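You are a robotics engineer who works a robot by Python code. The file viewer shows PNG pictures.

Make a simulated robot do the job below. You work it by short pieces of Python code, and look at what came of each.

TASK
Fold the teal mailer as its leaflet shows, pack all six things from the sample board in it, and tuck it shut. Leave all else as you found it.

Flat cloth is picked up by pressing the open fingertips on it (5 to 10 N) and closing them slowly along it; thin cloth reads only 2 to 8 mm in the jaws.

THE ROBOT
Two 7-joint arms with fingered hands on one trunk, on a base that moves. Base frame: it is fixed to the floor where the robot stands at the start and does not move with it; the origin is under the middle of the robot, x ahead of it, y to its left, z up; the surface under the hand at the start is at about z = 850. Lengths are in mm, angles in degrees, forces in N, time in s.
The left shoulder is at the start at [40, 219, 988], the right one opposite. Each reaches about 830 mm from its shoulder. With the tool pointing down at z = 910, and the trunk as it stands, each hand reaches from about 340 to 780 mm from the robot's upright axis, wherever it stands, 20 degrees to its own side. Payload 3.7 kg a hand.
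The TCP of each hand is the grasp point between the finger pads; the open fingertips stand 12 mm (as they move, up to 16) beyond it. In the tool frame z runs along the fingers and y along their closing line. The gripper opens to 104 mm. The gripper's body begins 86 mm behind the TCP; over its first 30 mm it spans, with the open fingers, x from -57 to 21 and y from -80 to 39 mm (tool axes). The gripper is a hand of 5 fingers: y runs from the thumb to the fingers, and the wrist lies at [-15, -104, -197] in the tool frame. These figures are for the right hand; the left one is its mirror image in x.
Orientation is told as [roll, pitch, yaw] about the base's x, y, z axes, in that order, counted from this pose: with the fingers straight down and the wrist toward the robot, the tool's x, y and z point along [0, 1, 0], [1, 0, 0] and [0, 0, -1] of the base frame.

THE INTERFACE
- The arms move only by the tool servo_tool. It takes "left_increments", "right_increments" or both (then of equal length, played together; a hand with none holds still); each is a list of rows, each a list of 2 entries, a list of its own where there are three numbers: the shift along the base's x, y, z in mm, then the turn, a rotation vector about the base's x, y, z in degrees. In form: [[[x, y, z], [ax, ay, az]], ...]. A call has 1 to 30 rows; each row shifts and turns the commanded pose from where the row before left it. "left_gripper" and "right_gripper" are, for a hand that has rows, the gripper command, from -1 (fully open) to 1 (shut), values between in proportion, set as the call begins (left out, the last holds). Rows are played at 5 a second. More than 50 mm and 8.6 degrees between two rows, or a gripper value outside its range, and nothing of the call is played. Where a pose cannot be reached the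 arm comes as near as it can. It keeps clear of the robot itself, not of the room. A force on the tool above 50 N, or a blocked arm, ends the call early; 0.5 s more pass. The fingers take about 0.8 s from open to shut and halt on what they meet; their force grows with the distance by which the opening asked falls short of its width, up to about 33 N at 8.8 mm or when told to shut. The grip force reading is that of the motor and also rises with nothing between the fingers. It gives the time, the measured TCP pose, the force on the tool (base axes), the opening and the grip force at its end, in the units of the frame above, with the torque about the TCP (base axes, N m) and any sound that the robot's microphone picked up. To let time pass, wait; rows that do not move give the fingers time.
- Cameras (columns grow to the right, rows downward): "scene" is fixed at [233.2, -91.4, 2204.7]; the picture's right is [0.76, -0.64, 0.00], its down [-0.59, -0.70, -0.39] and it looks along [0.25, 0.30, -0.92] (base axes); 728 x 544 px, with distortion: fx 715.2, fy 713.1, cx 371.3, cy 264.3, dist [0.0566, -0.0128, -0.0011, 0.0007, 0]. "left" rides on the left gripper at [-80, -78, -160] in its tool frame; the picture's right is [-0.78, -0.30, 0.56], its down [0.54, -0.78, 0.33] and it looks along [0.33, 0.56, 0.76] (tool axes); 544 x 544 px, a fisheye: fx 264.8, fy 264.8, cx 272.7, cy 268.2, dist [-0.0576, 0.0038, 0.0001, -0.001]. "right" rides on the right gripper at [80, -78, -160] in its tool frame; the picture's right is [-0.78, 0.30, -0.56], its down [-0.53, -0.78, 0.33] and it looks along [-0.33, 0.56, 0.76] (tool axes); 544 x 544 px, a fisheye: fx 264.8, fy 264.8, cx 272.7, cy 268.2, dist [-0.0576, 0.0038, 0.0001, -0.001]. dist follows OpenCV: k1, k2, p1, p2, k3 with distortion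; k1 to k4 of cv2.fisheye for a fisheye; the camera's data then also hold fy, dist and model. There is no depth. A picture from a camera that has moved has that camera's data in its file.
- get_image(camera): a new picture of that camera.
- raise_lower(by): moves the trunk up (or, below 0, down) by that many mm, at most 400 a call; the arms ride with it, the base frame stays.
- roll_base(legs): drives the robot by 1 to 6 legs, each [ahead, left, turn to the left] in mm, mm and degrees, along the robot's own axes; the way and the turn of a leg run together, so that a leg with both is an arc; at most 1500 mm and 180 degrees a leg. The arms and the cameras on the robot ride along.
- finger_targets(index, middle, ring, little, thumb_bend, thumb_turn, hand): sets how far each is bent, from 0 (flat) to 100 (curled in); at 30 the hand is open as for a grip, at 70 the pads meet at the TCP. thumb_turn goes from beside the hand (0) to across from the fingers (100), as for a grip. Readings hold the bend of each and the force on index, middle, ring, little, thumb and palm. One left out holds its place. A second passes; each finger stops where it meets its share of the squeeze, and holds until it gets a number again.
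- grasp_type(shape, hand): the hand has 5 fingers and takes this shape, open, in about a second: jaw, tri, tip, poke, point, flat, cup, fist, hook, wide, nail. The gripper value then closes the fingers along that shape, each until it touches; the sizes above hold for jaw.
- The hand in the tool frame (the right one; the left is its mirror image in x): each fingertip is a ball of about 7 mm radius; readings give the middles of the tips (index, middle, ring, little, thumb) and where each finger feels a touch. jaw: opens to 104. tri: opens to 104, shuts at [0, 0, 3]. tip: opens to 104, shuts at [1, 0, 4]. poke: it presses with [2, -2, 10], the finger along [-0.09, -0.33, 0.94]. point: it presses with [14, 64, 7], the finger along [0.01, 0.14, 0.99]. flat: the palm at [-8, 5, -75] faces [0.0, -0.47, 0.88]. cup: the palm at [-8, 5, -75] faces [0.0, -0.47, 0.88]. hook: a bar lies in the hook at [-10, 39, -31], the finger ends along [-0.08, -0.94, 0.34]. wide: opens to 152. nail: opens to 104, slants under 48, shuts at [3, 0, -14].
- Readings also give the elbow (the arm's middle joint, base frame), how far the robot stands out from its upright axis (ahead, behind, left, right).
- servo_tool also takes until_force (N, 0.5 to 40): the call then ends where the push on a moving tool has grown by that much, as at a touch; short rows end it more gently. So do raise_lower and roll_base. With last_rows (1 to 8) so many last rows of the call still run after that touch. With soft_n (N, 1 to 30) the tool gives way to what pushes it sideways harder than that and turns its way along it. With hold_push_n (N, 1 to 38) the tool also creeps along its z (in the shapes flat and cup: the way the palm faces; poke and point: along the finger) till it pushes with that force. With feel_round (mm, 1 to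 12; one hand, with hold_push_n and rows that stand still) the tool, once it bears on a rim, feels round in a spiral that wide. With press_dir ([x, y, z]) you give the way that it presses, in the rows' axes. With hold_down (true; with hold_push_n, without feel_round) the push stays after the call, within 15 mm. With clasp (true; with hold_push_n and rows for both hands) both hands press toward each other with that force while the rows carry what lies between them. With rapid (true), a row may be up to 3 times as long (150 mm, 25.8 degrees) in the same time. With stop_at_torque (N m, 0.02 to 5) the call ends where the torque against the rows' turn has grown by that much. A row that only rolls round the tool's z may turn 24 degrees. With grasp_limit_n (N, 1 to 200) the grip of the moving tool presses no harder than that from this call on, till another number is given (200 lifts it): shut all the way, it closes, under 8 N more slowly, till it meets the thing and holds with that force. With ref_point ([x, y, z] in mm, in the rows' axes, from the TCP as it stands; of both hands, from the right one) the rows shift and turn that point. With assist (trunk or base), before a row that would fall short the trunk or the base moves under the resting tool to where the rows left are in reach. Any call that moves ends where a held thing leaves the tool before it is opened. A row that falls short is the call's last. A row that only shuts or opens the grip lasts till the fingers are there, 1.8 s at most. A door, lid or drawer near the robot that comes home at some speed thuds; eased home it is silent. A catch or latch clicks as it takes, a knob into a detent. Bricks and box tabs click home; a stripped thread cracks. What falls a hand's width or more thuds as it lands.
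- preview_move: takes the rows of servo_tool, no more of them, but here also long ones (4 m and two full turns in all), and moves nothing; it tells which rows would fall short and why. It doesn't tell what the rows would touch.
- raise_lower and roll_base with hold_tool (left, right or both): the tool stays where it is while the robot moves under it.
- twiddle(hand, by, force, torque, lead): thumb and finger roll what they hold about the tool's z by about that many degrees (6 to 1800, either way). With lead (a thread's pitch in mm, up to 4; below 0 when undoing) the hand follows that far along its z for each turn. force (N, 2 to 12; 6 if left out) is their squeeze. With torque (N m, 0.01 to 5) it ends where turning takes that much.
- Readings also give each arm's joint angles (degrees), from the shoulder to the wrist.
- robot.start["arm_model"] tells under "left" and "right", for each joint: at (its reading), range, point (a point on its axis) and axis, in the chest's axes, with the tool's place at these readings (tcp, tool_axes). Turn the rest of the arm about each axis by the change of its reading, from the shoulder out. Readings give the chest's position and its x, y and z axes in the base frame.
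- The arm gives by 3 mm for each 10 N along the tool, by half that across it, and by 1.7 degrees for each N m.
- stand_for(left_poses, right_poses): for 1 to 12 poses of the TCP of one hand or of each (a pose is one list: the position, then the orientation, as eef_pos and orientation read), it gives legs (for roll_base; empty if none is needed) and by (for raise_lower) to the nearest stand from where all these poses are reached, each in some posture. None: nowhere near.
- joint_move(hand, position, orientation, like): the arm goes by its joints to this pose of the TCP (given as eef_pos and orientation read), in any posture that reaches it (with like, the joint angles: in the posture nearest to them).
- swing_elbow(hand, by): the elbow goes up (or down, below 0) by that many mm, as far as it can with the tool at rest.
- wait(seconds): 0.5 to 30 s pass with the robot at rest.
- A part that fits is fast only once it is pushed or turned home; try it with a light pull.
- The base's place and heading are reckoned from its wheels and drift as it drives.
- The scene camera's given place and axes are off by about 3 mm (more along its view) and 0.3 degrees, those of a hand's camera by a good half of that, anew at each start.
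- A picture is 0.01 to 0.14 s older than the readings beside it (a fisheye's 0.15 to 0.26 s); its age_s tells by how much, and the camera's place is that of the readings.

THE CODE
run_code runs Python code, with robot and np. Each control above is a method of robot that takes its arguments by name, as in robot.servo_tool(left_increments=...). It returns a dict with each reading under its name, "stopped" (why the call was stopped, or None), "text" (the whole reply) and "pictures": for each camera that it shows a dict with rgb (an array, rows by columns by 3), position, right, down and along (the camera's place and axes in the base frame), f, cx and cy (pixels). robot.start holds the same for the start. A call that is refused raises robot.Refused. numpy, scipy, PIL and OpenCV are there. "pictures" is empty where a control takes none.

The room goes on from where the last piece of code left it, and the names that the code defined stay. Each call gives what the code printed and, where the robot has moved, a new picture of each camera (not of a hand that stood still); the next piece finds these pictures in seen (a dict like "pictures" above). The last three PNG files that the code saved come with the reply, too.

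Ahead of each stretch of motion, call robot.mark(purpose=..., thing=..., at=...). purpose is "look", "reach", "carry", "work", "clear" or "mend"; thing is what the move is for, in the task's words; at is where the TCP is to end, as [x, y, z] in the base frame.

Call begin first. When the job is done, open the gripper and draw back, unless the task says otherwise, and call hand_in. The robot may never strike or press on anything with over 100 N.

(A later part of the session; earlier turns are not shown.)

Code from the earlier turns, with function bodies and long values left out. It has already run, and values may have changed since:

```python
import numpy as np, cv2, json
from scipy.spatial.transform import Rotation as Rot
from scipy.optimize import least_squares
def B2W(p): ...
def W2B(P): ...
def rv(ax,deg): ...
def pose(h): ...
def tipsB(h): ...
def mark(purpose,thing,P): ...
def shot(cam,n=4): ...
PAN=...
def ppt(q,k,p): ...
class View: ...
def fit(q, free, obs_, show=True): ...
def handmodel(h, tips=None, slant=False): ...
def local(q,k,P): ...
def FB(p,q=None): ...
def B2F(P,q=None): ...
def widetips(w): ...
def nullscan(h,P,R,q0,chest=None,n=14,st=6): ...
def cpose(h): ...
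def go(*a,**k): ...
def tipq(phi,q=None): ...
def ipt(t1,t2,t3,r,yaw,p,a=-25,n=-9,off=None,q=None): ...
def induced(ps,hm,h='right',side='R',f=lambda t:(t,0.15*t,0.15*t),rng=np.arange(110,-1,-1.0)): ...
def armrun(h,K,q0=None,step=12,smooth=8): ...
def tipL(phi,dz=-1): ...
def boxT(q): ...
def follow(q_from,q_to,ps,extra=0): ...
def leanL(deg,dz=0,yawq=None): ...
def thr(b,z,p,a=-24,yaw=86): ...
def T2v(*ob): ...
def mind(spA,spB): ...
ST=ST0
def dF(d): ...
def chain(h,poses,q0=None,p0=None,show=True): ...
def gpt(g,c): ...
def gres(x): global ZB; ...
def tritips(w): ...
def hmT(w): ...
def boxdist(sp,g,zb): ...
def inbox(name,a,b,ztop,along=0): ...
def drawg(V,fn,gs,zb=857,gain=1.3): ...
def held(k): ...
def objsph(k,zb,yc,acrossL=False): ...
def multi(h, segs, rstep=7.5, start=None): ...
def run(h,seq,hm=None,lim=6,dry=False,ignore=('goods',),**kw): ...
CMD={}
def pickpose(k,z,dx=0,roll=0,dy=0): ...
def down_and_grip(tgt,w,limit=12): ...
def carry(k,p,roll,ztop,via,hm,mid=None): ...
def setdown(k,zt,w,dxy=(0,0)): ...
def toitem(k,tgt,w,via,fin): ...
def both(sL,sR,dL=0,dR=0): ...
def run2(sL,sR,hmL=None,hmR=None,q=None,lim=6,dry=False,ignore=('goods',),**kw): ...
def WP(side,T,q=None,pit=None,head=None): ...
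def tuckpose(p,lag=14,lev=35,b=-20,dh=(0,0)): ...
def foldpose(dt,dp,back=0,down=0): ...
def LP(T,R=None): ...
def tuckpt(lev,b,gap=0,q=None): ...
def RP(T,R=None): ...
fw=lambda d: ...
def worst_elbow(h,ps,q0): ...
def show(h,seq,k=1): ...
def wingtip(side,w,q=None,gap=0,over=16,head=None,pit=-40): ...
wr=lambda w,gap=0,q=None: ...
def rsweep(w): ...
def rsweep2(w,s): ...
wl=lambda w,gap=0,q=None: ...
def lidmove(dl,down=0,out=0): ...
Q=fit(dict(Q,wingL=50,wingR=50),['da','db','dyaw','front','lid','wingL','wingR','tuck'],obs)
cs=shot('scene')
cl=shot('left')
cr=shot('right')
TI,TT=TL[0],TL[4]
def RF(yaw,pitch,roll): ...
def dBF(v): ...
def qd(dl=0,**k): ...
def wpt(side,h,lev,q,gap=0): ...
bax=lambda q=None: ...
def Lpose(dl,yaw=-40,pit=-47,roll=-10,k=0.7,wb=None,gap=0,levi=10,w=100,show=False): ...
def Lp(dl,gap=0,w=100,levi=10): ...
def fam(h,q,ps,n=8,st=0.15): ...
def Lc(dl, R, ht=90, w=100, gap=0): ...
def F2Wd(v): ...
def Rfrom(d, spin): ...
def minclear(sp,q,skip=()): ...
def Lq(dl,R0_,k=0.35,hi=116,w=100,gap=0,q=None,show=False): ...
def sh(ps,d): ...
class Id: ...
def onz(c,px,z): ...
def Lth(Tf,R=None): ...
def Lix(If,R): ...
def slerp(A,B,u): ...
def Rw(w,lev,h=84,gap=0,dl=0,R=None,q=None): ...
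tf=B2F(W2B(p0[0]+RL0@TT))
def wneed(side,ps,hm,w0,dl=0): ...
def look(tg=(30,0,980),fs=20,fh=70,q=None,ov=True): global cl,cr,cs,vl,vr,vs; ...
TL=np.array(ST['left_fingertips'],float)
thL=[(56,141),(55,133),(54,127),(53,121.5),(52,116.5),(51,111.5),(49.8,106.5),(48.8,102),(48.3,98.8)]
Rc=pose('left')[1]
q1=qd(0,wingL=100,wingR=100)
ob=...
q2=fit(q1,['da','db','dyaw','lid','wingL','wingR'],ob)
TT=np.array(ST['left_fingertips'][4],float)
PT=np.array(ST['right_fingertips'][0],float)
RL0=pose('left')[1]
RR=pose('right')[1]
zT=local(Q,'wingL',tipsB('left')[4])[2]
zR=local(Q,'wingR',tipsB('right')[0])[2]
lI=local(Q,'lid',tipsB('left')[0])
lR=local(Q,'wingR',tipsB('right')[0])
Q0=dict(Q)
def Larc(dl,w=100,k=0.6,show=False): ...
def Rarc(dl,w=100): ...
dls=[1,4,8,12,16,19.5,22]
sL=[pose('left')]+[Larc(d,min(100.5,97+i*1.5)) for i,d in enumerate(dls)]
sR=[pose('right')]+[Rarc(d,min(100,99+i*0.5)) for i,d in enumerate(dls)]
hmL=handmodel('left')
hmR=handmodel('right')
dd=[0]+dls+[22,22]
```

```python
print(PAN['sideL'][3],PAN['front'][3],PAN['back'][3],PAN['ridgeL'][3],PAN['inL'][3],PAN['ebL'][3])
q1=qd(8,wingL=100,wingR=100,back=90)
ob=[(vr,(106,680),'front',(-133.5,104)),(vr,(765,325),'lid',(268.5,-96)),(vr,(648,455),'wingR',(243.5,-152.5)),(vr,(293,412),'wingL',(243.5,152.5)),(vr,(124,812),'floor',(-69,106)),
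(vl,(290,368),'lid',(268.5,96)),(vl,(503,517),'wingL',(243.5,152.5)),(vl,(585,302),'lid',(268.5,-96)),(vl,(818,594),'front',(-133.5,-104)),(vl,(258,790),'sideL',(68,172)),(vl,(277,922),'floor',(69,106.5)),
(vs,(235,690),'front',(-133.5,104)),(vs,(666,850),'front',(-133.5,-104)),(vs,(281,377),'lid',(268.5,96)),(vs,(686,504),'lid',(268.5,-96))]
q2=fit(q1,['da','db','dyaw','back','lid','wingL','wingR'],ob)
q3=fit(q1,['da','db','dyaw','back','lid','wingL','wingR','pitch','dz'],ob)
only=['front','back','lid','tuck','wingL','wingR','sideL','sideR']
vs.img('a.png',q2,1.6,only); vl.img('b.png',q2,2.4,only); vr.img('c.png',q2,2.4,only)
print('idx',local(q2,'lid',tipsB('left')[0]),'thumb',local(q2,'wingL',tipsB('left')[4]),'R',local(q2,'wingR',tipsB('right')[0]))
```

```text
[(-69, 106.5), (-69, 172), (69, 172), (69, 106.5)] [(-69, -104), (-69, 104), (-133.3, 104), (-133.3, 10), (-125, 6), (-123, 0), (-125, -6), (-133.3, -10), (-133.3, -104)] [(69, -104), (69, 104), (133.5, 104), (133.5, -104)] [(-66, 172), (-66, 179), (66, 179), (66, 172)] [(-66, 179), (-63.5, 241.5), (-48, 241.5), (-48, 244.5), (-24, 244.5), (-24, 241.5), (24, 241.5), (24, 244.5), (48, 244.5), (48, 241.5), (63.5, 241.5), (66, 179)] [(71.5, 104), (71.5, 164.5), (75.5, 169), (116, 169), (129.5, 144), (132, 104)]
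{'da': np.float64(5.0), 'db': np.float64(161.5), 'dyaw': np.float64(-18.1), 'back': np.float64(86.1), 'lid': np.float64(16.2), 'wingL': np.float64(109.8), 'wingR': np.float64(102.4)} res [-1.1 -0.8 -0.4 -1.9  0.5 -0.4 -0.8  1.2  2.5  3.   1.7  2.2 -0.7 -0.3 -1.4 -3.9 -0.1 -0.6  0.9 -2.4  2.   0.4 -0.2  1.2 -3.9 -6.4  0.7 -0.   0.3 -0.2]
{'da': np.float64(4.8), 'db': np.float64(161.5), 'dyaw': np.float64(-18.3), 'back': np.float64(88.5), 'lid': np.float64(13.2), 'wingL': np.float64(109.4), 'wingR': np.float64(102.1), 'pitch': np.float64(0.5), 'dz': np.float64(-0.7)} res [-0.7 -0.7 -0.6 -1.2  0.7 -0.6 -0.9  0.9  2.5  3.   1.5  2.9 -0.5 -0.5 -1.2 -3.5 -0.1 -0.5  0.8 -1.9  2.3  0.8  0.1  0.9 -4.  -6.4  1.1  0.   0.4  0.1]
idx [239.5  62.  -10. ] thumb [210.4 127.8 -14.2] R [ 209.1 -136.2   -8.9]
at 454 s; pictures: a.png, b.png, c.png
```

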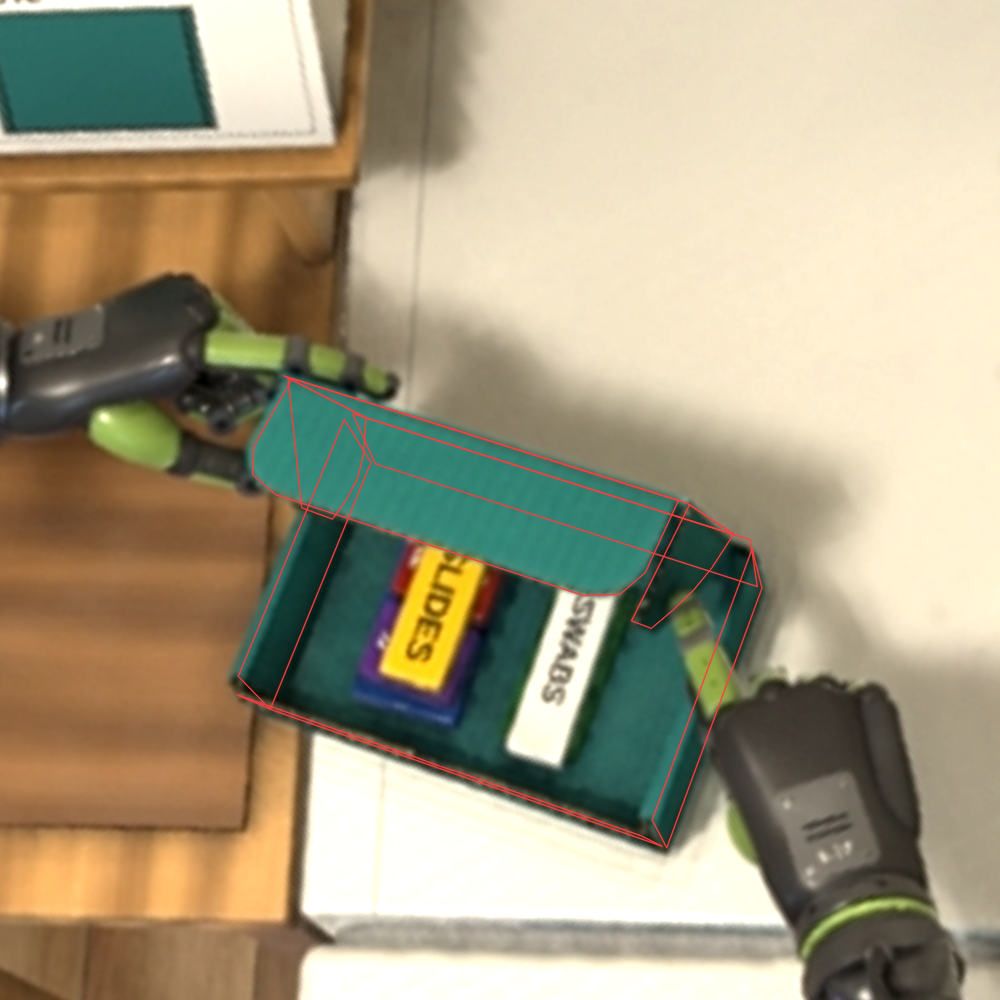

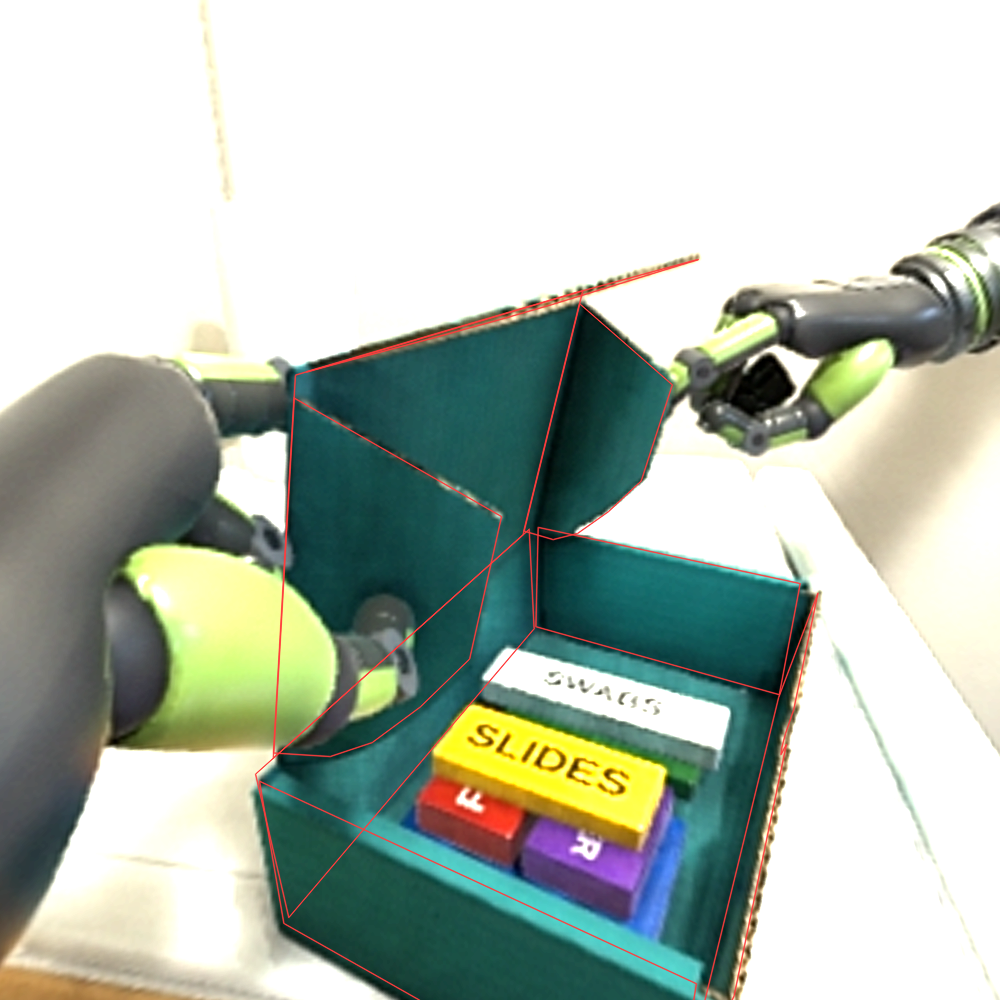

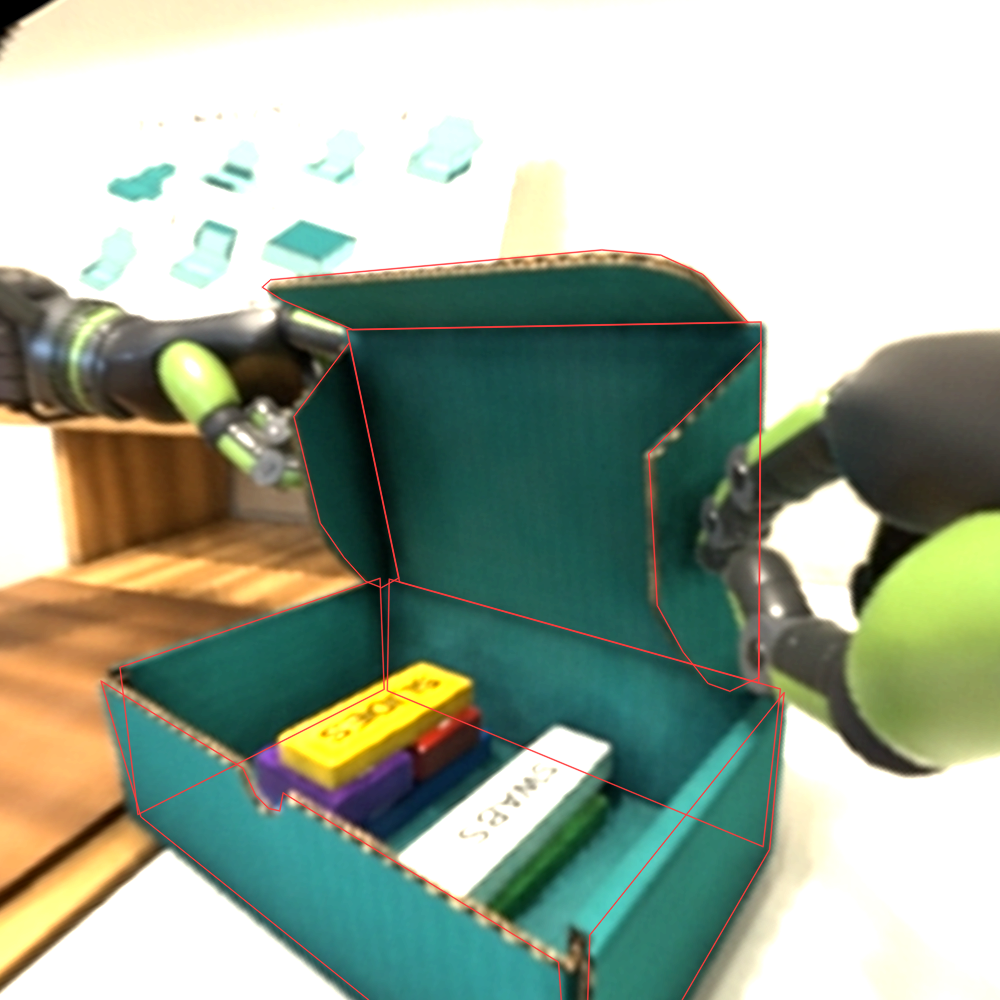

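```python
Q.update(da=4.9,db=161.5,dyaw=-18.2,back=87.3,lid=14.7,wingL=109.5,wingR=102.2)
TT=np.array(ST['left_fingertips'][4],float); TI=np.array(ST['left_fingertips'][0],float); PT=np.array(ST['right_fingertips'][0],float); print(TT,TI,PT)
RL0=pose('left')[1]; RR=pose('right')[1]; Q0=dict(Q)
zT=local(Q,'wingL',tipsB('left')[4])[2]; lI=local(Q,'lid',tipsB('left')[0]); lR=local(Q,'wingR',tipsB('right')[0]); print(zT,lI,lR)
def qa(dl,**k): s=min(dl/10,1)*2; return {**Q0,'back':Q0['back']+s,'lid':Q0['lid']+dl-s,**k}
def Larc(dl,w=100,k=0.65,show=False):
    R=rv(bax(),-k*dl+1e-9)@RL0; d=R@(TI-TT); qq=qa(dl,wingL=w)
    I=lambda b: ppt(qq,'lid',(lI[0]-12*dl/28,b,lI[2]))
    s=least_squares(lambda x:[local(qq,'wingL',W2B(B2W(I(x[0]))-d))[2]-zT],[70.]); Ix=I(s.x[0]); T=W2B(B2W(Ix)-d); l=local(qq,'wingL',T)
    if show: print(dl,'idx',B2F(Ix),'thumb',B2F(T),'h,lev',round(l[0]-133.5),round(l[1]-96))
    return (B2W(Ix)-R@TI,R)
def Rarc(dl,w=101): return RP(ppt(qa(dl,wingR=w),'wingR',(lR[0]-7*dl/28,lR[1]+1*dl/28,lR[2])))
dls=[2,5.5,9.5,13.5,17.5,21.5,25,28]
for dl in(0,14,28): Larc(dl,103,show=True); print('   R',B2F(W2B(Rarc(dl)[0]+RR@PT)))
sL=[pose('left')]+[Larc(d,max(103,108-i*1.5)) for i,d in enumerate(dls)]; sR=[pose('right')]+[Rarc(d) for i,d in enumerate(dls)]
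hmL=handmodel('left'); hmR=handmodel('right'); dd=[0]+dls+[28,28]
mark('work','teal mailer: lower the lid with the wings held in',sL[-1])
r=run2(sL+[sL[-1]]*2,sR+[sR[-1]]*2,hmL,hmR,q=lambda i:qa(dd[i],wingL=103,wingR=101),lim=5,ignore=('tip/wing','tip/lid','index/lid','index/wing'),dry=True)
```

```text
[-4.9  1.3 -2.3] [-13.8  65.4  -1.6] [13.6 62.   0.6]
-13.890874934513556 [239.2  62.2 -10.7] [ 208.5 -135.2   -8.5]
0 idx [  60.6   65.8 1021.5] thumb [ 23.1 102.4 983.5] h,lev 76 32
   R [ 17.3 -96.9 981. ]
14 idx [  35.7   65.3 1010.3] thumb [  4.7 101.9 966.8] h,lev 74 34
   R [  2.9 -97.  962.9]
28 idx [ 17.8  64.8 994.6] thumb [ -6.  101.4 946.8] h,lev 72 36
   R [ -3.9 -97.1 943. ]
10 rows every row is in reach joints {'left': [42, 59, -43, 79, 152, -52, -71], 'right': [89, 39, -109, 117, 2, -39, 92]}
at 454 s; pictures: scene
```

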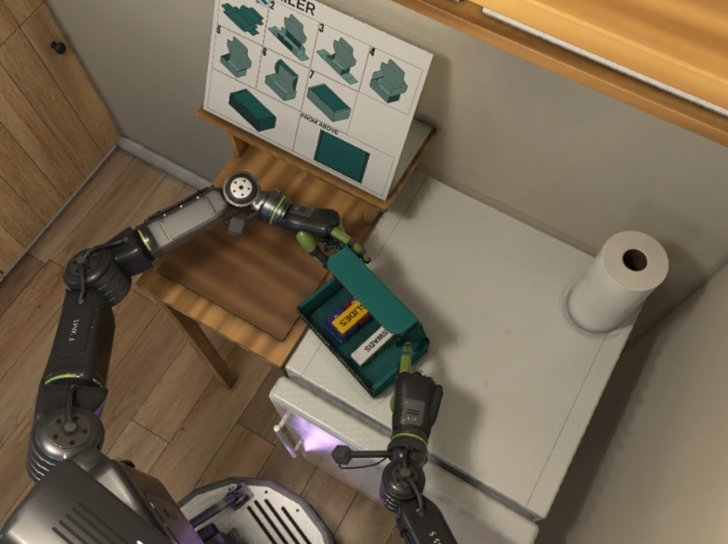

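```python
mark('work','teal mailer: lower the lid with the wings held in',sL[-1])
r=run2(sL+[sL[-1]]*2,sR+[sR[-1]]*2,hmL,hmR,q=lambda i:qa(dd[i],wingL=103,wingR=101),lim=3,ignore=('tip/wing','tip/lid','index/lid','index/wing'))
print('L',B2F(tipsB('left'))[[0,4]],'R',B2F(tipsB('right'))[0])
def look(tg=(15,0,950),fs=18,fh=70,q=None,ov=True,g=2.2):
    global cs,cl,cr,vs,vl,vr
    cs=shot('scene'); cl=shot('left'); cr=shot('right'); T=FB(tg); q=(q or Q) if ov else None
    vs,vl,vr=View(cs,T,fs),View(cl,T,fh),View(cr,T,fh); over(q,g)
def over(q,g=2.2):
    only=['front','back','lid','tuck','wingL','wingR','sideL','sideR']
    vs.img('a.png',q,1.6,only); vl.img('b.png',q,g,only); vr.img('c.png',q,g,only)
look(q=qa(28,wingL=103,wingR=101))
```

```text
10 rows every row is in reach joints {'left': [42, 59, -43, 79, 152, -52, -71], 'right': [89, 39, -109, 117, 2, -39, 92]}
t 456.2 stopped: None
   | left_mean force: [-0.21, 1.99, 2.77]
   | left_touch: [[-18.0, 47.7, -40.2], -, -, -, [-9.2, 2.1, 8.3]]
   | right_mean force: [-0.03, -1.05, 0.42]
   | right_touch: [[19.2, 68.0, 4.3], -, -, -, -]
   | left joints allow a turn about the tool's z of: [110.0, -40.0]
   | right joints allow a turn about the tool's z of: [130.0, -320.0]
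   | stops so far: 1, the hardest at 52 N
  left tcpB [ 35.4 259.6 942.7] rpyB [-23.5 -45.5 -64. ] F [1.7 3.2 2.9] w 49.6 ff [2.4, 0.1, 0.1, 0.1, 1.7, 0.0] elbowB [-234.5  605.4  979.6]
  right tcpB [-76.6  40.1 910.9] rpyB [ -0.2 -32.1  19.6] F [-0.1 -1.5 -1.1] w 96.1 ff [1.3, 0.0, 0.0, 0.0, 0.1, 0.1] elbowB [-410.1 -266.6 1115.1]
L [[ 18.1  65.  994.2]
 [ -5.7 101.7 946.5]] R [ -6.  -97.6 943.3]
at 456 s; pictures: scene, right, left, a.png, b.png, c.png
```

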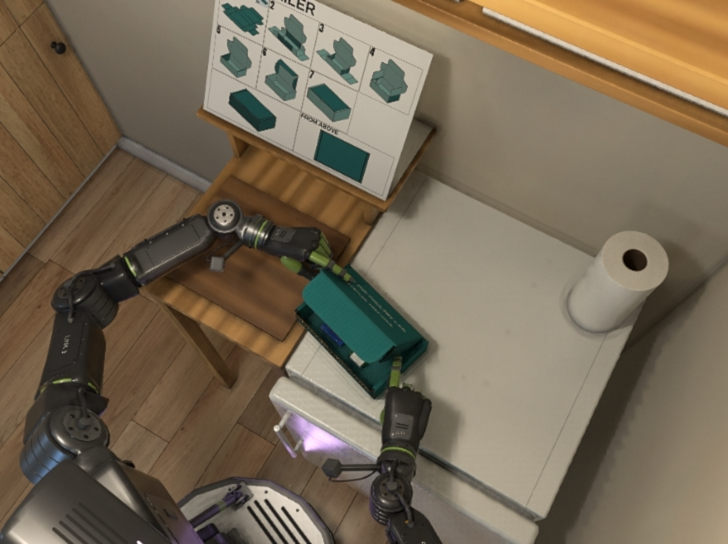

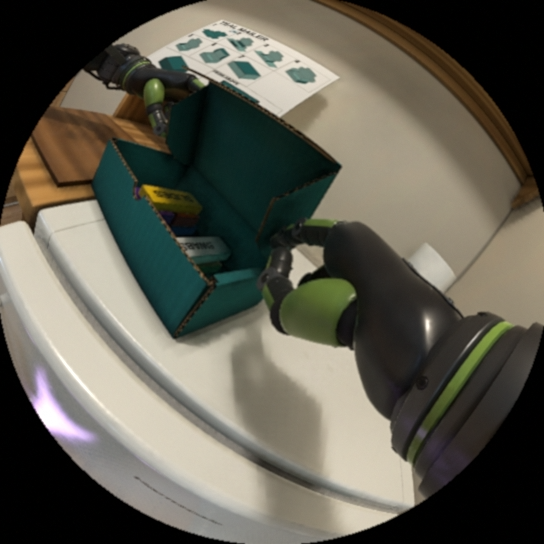

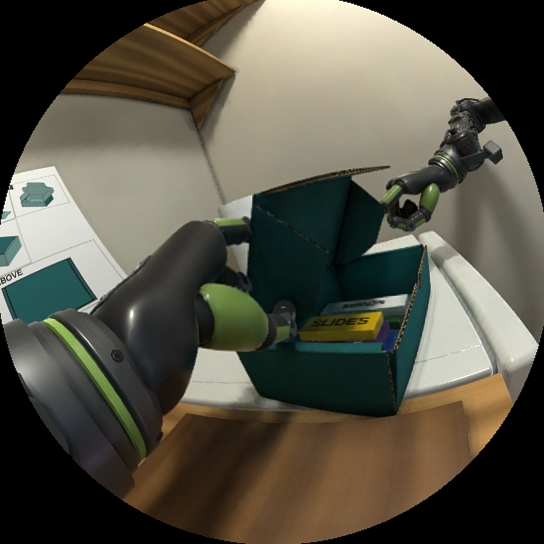

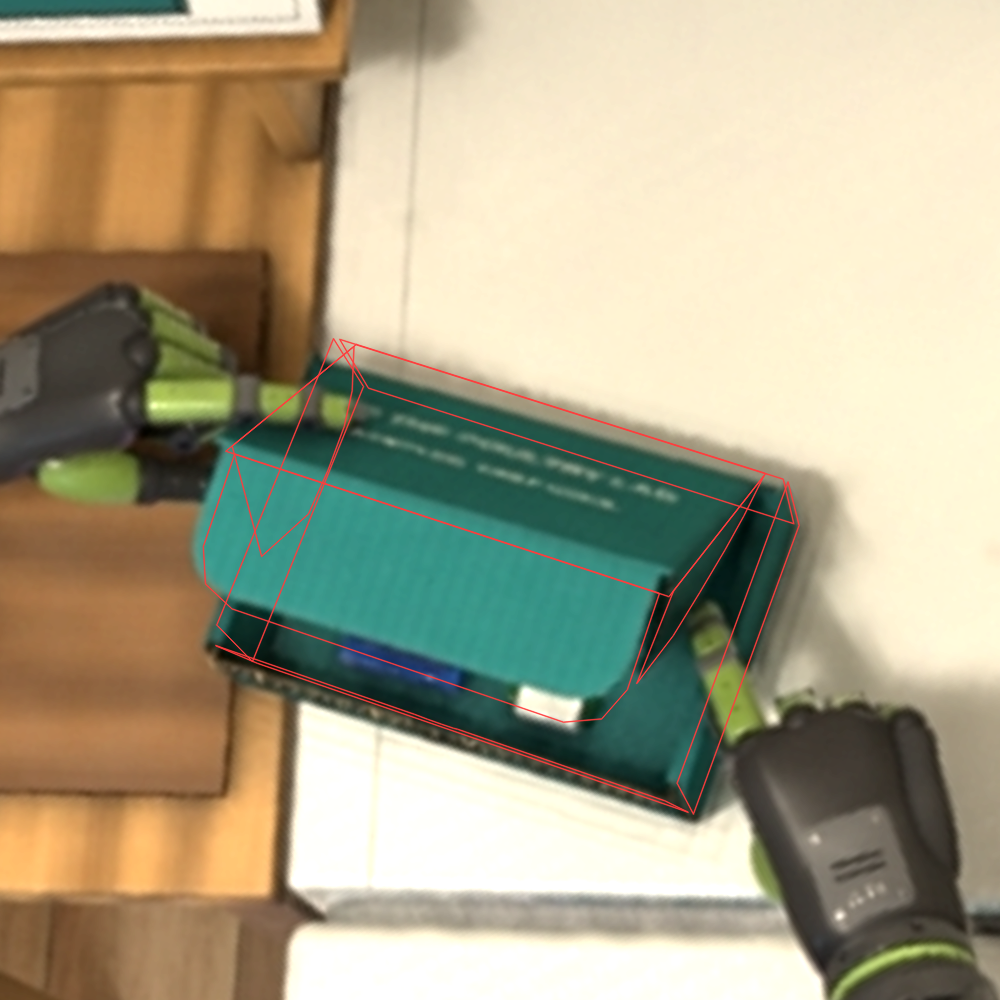

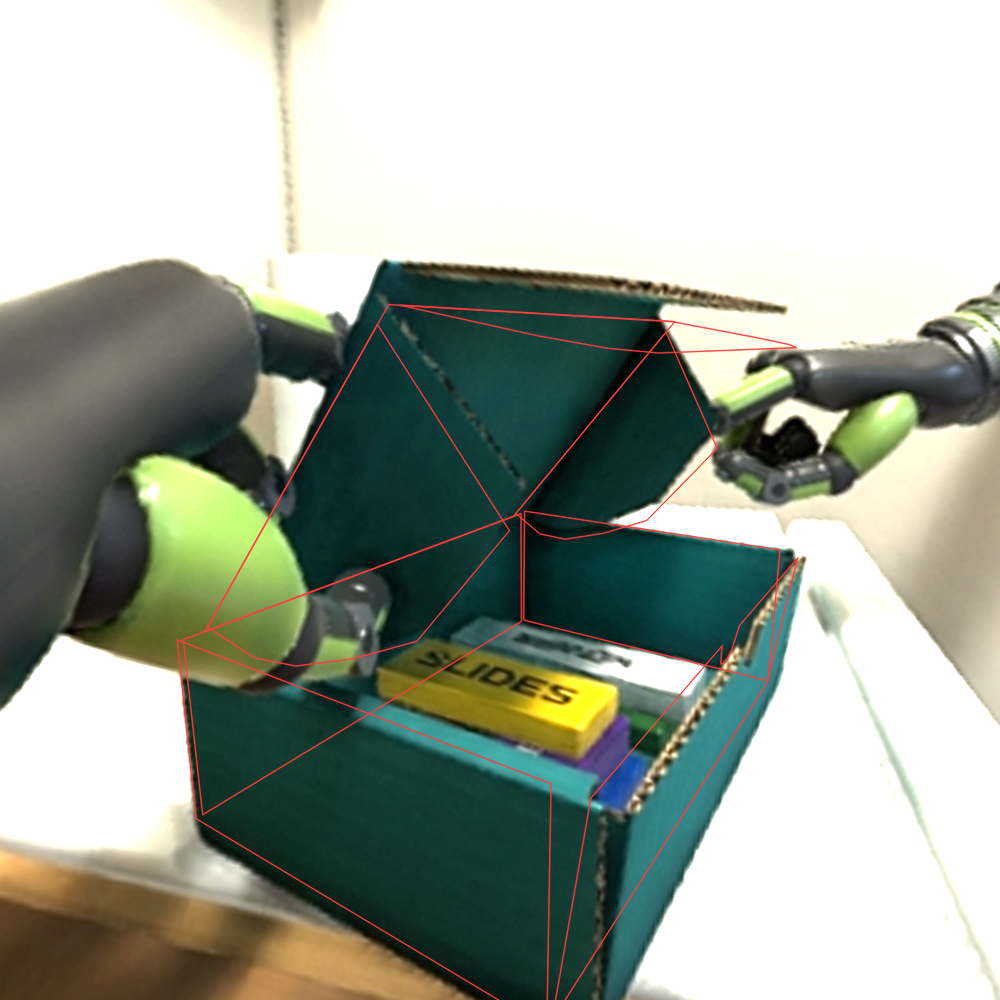

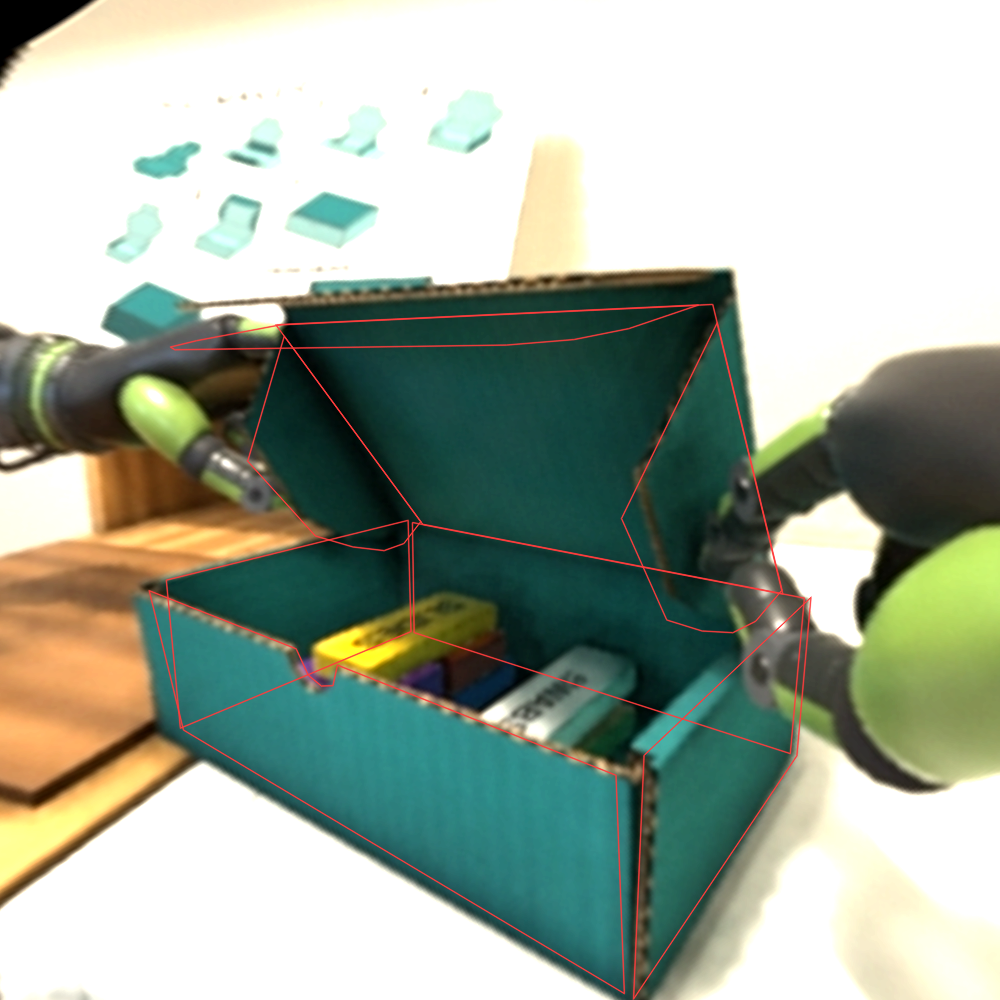

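```python
q1=qa(22,wingL=105,wingR=101,back=90)
ob=[(vr,(136,597),'front',(-133.3,104)),(vr,(640,772),'front',(-133.3,-104)),(vr,(733,272),'lid',(268.5,-96)),(vr,(637,468),'wingR',(243.5,-152.5)),(vr,(672,590),'wingR',(195,-152.5)),(vr,(161,731),'floor',(-69,106)),(vr,(293,648),'front',(-133.3,10)),(vr,(338,668),'front',(-133.3,-10)),
(vl,(387,263),'lid',(268.5,96)),(vl,(525,488),'wingL',(243.5,152.5)),(vl,(628,812),'front',(-133.3,104)),(vl,(803,558),'front',(-133.3,-104)),(vl,(600,812),'sideL',(-69,172)),(vl,(202,832),'floor',(69,106.5)),(vl,(660,503),'wingR',(195,-152.5)),
(vs,(221,440),'lid',(268.5,96)),(vs,(668,577),'lid',(268.5,-96)),(vs,(211,655),'front',(-133.3,104)),(vs,(693,818),'front',(-133.3,-104))]
q2=fit(q1,['da','db','dyaw','back','lid','wingL','wingR','front'],ob); over(q2,2.8)
print('idx',local(q2,'lid',tipsB('left')[0]),'thumb',local(q2,'wingL',tipsB('left')[4]),'R',local(q2,'wingR',tipsB('right')[0]))
print('corner',FB((-70.5,108,850),q2))
```

```text
{'da': np.float64(-0.6), 'db': np.float64(163.5), 'dyaw': np.float64(-15.8), 'back': np.float64(92.1), 'lid': np.float64(31.1), 'wingL': np.float64(97.2), 'wingR': np.float64(98.7), 'front': np.float64(85.2)} res [-0.1 -0.7 -3.3 -1.  -1.1 -2.3 -0.2  0.6 -1.4  1.  -1.5  2.6 -1.   1.5 -0.4  0.1 -0.1 -0.4 -0.5 -0.4 -1.1 -3.3 -2.5 -0.3 -1.7 -5.7  1.6  0.3 -1.4 -0.5 -0.5
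  0.6  1.7 -0.7  0.   1.9 -2.1 -6.2]
idx [220.9  63.9  -9.3] thumb [193.1 130.5  -9.8] R [ 195.1 -139.7   -8.4]
corner [-39.  286.6 850. ]
at 456 s; pictures: a.png, b.png, c.png
```

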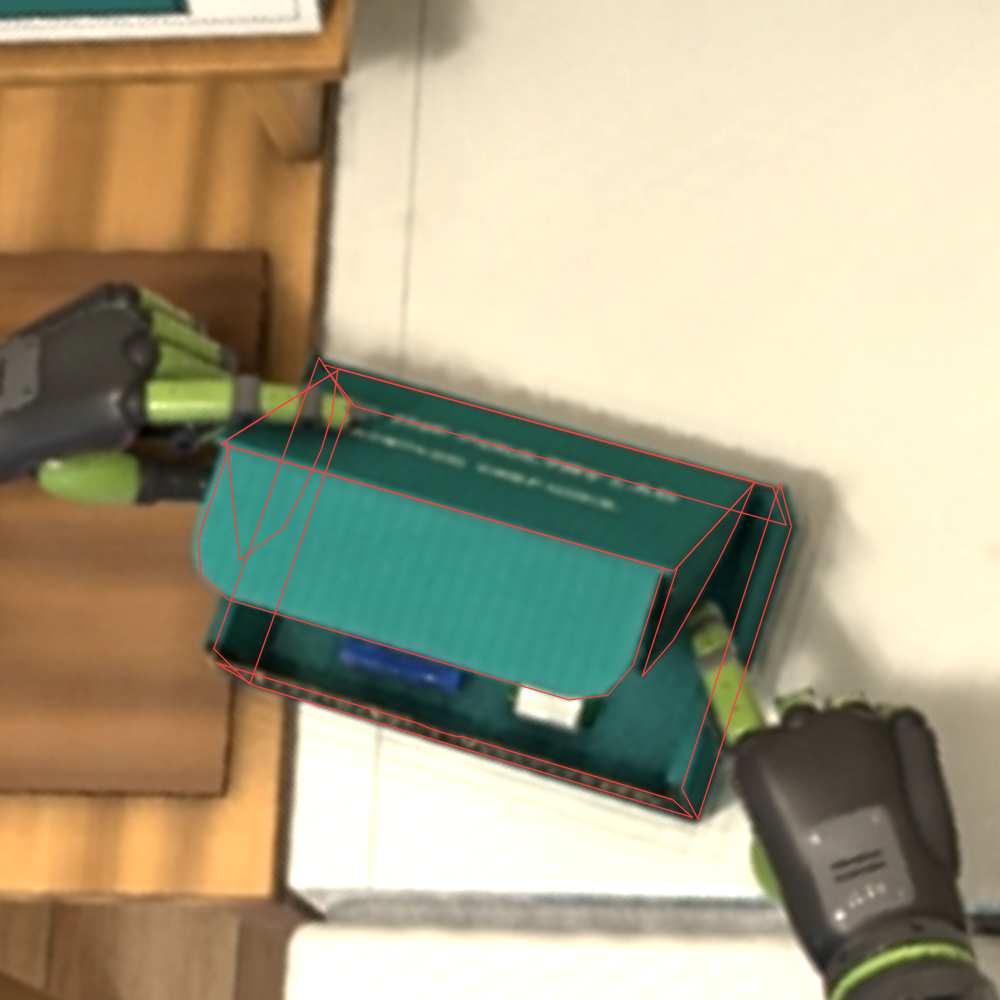

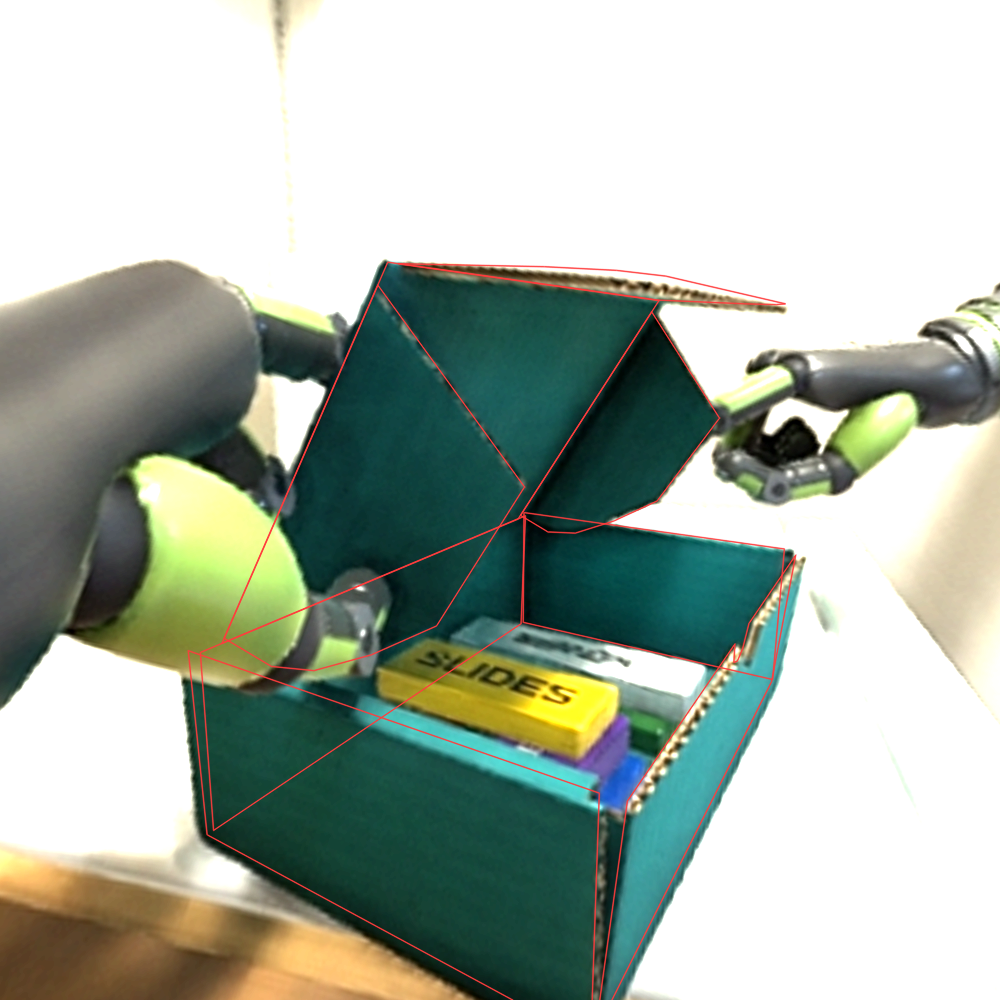

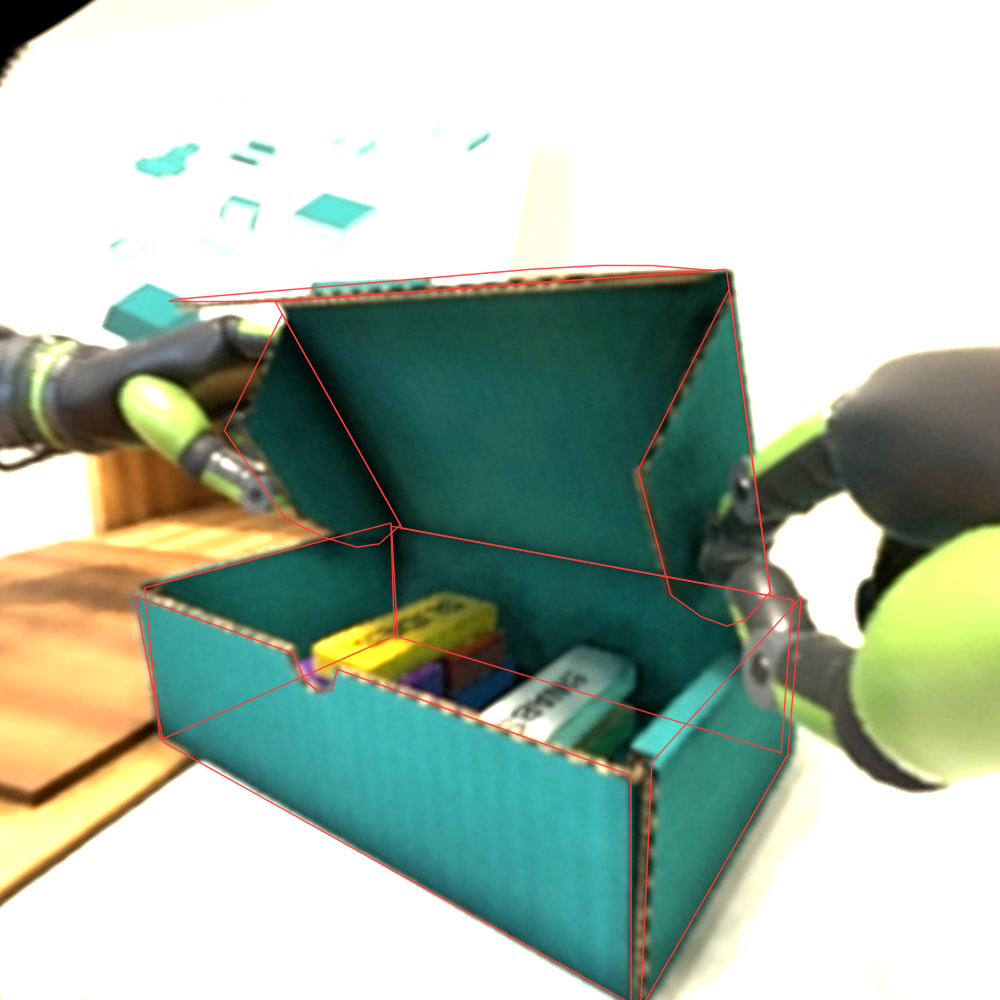

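```python
q2=fit(q2,['da','db','dyaw','back','lid','wingL','wingR','front'],ob+[(vr,(245,422),'wingL',(243.5,152.5))]*2)
Q.update(q2); Q['tuck']=62; Q0=dict(Q)
TT=np.array(ST['left_fingertips'][4],float); TI=np.array(ST['left_fingertips'][0],float); PT=np.array(ST['right_fingertips'][0],float); print(TT,TI,PT)
RL0=pose('left')[1]; RR=pose('right')[1]; print('y',dBF(RL0[:,1]),'z',dBF(RL0[:,2]))
lI=local(Q,'lid',tipsB('left')[0]); lT=local(Q,'wingL',tipsB('left')[4]); lR=local(Q,'wingR',tipsB('right')[0]); print(lI,lT,lR)
def qphi(phi,q=None,**k): q=q or Q0; return {**q,'lid':180-phi-q['back'],**k}
phi0=180-Q['back']-Q['lid']; print(phi0)
RL1=rv(bax(),-4)@RL0; RL2=RF(-66,-28,0); print(np.degrees(Rot.from_matrix(RL2@RL1.T).magnitude()))
def Lidx(phi,R,h=None,b=None,z=None,q=None): return (B2W(ppt(qphi(phi,q),'lid',(h or lI[0],b or lI[1],z or lI[2])))-R@TI,R)
phs=[phi0-1.5,phi0-4.5,phi0-8,phi0-11]; sL=[pose('left')]+[Lidx(p,slerp(RL0,RL1,(i+1)/4)) for i,p in enumerate(phs)]
ph2=np.linspace(phi0-11,37,8)[1:]; us=[0.08,0.22,0.4,0.58,0.76,0.92,1]
sL+=[Lidx(p,slerp(RL1,RL2,u),z=lI[2]+0.5*u) for p,u in zip(ph2,us)]
PH=[phi0]+phs+list(ph2)+[37]*15
r0=B2F(tipsB('right')[0]); RR2=RF(26,-38,0)
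sR=[pose('right')]+[RP(FB(r0+np.array([-2,-1.2,-2])*u),RR) for u in(0.2,0.5,0.8,1)]
q37=qphi(37); tp=lambda lev,b,gap,q: ppt(q,'tuck',(268.5+lev,b,-8.5-gap))
print(B2F(tp(44,38,10,q37)))
wR=[RP(FB((-14,-122,953)),RR),RP(FB((-72,-122,992)),slerp(RR,RR2,0.4)),RP(FB((-100,-60,1012)),slerp(RR,RR2,0.8)),RP(FB((-97,15,1008)),RR2),RP(tp(44,38,10,q37),RR2)]
sR+=multi('right',[(wR,27,True)],start=sR[-1])[1:]
a,b=both(sL,sR); hmL=handmodel('left'); hmR=handmodel('right')
for i in range(len(a)): print(i,B2F(W2B(a[i][0]+a[i][1]@TT)),B2F(W2B(b[i][0]+b[i][1]@PT)))
run2(a,b,hmL,hmR,q=lambda i:qphi(PH[i],wingL=100 if i<6 else 90,wingR=99 if i<6 else 90),lim=7,ignore=('indextip/lid',),dry=True); show('right',b,3); show('left',a,3)
```

```text
{'da': np.float64(-1.1), 'db': np.float64(163.3), 'dyaw': np.float64(-16.1), 'back': np.float64(90.3), 'lid': np.float64(33.1), 'wingL': np.float64(104.6), 'wingR': np.float64(99.2), 'front': np.float64(85.5)} res [ 0.1 -0.6 -3.7 -0.9 -0.9 -1.7 -0.2  0.7 -1.   0.9 -1.5  2.6 -1.   1.4 -0.5  0.  -1.5  0.6 -0.1 -3.8 -1.6 -3.3 -2.2 -0.4 -1.7 -5.6  1.9  0.  -2.3 -0.1  0.2
  0.1  2.2 -0.9  0.2  1.8 -2.3 -6.  -2.6  1.5 -2.6  1.5]
[-4.9  1.3 -2.3] [-13.8  65.4  -1.6] [13.6 62.   0.6]
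y [ 0.5 -0.5  0.7] z [ 0.1 -0.8 -0.6]
[221.9  64.2  -7.9] [194.3 130.4 -14.9] [ 195.9 -140.5   -8.7]
56.69696819607975
25.084077970087307
[-86.8  38.  995.4]
0 [  4.4 101.7 946.5] [ -3.4 -97.4 943.3]
1 [  3.2 101.7 945. ] [ -3.8 -97.7 942.9]
2 [  0.1 101.7 942.2] [ -4.4 -98.  942.3]
3 [ -3.6 101.7 938.8] [ -5.  -98.4 941.7]
4 [ -6.4 101.7 935.6] [ -5.4 -98.6 941.3]
5 [ -7.6 103.4 935.6] [  -9.  -108.4  946.2]
6 [ -8.5 106.4 936.6] [ -20.  -122.   957.1]
7 [ -9.3 110.  938.6] [ -39.  -122.   969.8]
8 [-10.  113.3 940.7] [ -58.  -122.   982.6]
9 [-10.7 116.3 943.1] [ -74.4 -116.6  993.7]
10 [-11.4 118.7 945.3] [ -83.1  -97.3 1000. ]
11 [-12.4 119.8 945.7] [ -91.8  -78.  1006.2]
12 [-12.4 119.8 945.7] [ -99.9  -58.4 1011.9]
13 [-12.4 119.8 945.7] [ -99.   -36.  1010.7]
14 [-12.4 119.8 945.7] [ -98.1  -13.6 1009.5]
15 [-12.4 119.8 945.7] [ -97.2    8.8 1008.3]
16 [-12.4 119.8 945.7] [ -91.    28.6 1000.5]
17 [-12.4 119.8 945.7] [-86.8  38.  995.4]
1 left index/lid:2 index/wingL:6 thumbtip/wingL:4
1 right index/wingR:1 indextip/wingR:0
2 left index/lid:3 index/wingL:6 thumbtip/wingL:4
2 right index/wingR:1 indextip/wingR:0
3 left index/lid:3 thumbtip/wingL:4
3 right index/wingR:1 indextip/wingR:0
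4 left index/lid:3 thumbtip/wingL:4
4 right index/wingR:0 indextip/wingR:0
5 left index/lid:3 thumbtip/wingL:6
6 left index/lid:4 thumbtip/wingL:2
6 right upper/rwall:17
7 left index/lid:4 thumbtip/wingL:5
7 right forearm/rwall:20 upper/rwall:14
8 left index/lid:4
8 right forearm/rwall:18 upper/rwall:12
9 left index/lid:5
9 right forearm/rwall:21 upper/rwall:15
10 left index/lid:5
11 left index/lid:5
12 left index/lid:5
13 left index/lid:5
14 left index/lid:5
15 left index/lid:5
16 left index/lid:5
17 left index/lid:5
17 rows every row is in reach joints {'left': [47, 63, -41, 90, 123, -55, -58], 'right': [87, 8, -103, 125, 4, -85, 99]}
0 [  90   40 -110  118    2  -38   92] E [-411. -269. 1114.] W [-254.  -38. 1023.] worst b -272
3 [  90   40 -110  118    2  -38   92] E [-412. -270. 1112.] W [-256.  -39. 1021.] worst b -273
6 [  92   46 -111  123    3  -38   91] E [-438. -285. 1123.] W [-278.  -56. 1035.] worst b -289
9 [  94   47 -109  138    3  -55   93] E [-442. -287. 1129.] W [-338.  -21. 1062.] worst b -290
12 [  92   30 -105  140    5  -77   97] E [-366. -233. 1124.] W [-354.   55. 1071.] worst b -237
15 [  89   14 -103  131    5  -86   98] E [-311. -162. 1111.] W [-336.  126. 1062.] worst b -167
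17 [  87    8 -103  125    4  -85   99] E [-299. -136. 1101.] W [-318.  152. 1049.] worst b -141
0 [ 37  55 -33  80 143 -54 -65] E [-233.  604.  980.] W [ 32. 478. 991.] worst b 267
3 [ 33  55 -30  82 144 -54 -70] E [-242.  609.  973.] W [ 22. 481. 980.] worst b 265
6 [ 35  58 -32  84 140 -53 -69] E [-242.  617.  985.] W [ 18. 482. 996.] worst b 261
9 [ 43  62 -39  88 129 -54 -62] E [-233.  626. 1017.] W [  17.  475. 1047.] worst b 249
12 [ 47  63 -41  90 123 -55 -58] E [-229.  627. 1028.] W [  14.  468. 1068.] worst b 241
15 [ 47  63 -41  90 123 -55 -58] E [-229.  627. 1028.] W [  14.  468. 1068.] worst b 241
17 [ 47  63 -41  90 123 -55 -58] E [-229.  627. 1028.] W [  14.  468. 1068.] worst b 241
at 456 s; pictures: scene
```

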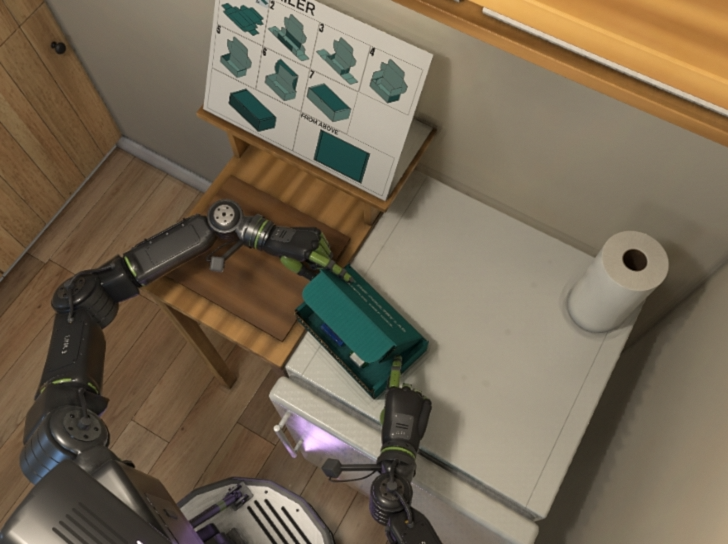

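```python
wR[-1]=RP(tp(44,38,14,q37),RR2)
sR=sR[:5]+multi('right',[(wR,27,True)],start=sR[4])[1:]
a,b=both(sL,sR)
mark('work','teal mailer: lower the lid, wings into the box',a[-1])
r=run2(a,b,hmL,hmR,q=lambda i:qphi(PH[i],wingL=100 if i<6 else 90,wingR=99 if i<6 else 90),lim=0,ignore=('tip/lid','wing'))
print('L',B2F(tipsB('left'))[[0,4]],'R',B2F(tipsB('right'))[0])
look(tg=(0,0,940),q=qphi(37,wingL=90,wingR=90),g=2.4)
```

```text
17 rows every row is in reach joints {'left': [47, 63, -41, 90, 123, -55, -58], 'right': [87, 8, -103, 125, 5, -86, 98]}
t 458.5 stopped: stopped in row 10 (left hand): the held thing left the tool; the commanded pose is now the measured one
   | left_touch: [[-17.2, 62.5, 1.1], -, -, -, -]
   | left joints allow a turn about the tool's z of: [130.0, -30.0]
   | right joints allow a turn about the tool's z of: [100.0, -270.0]
   | stops so far: 1, the hardest at 52 N
   | stopped in row 10 (left hand): the held thing left the tool; the commanded pose is now the measured one
  left tcpB [ 25.1 273.7 938.1] rpyB [ -8.1 -37.5 -76.6] F [0.3 0.2 1.9] w 51.8 ff [2.2, 0.0, 0.1, 0.0, 0.0, 0.0] elbowB [-237.3  622.7 1006.3]
  right tcpB [-130.2   31.9  947.2] rpyB [ -0.4 -34.1  16.9] F [-0.6  0.6  0.2] w 0.3 ff [0.1, 0.1, 0.0, 0.0, 0.0, 0.0] elbowB [-447.9 -292.6 1124.8]
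L [[  8.3  61.7 982. ]
 [ -5.9 112.6 940.3]] R [ -52.3 -122.1  982.4]
at 458 s; pictures: scene, right, left, a.png, b.png, c.png
```

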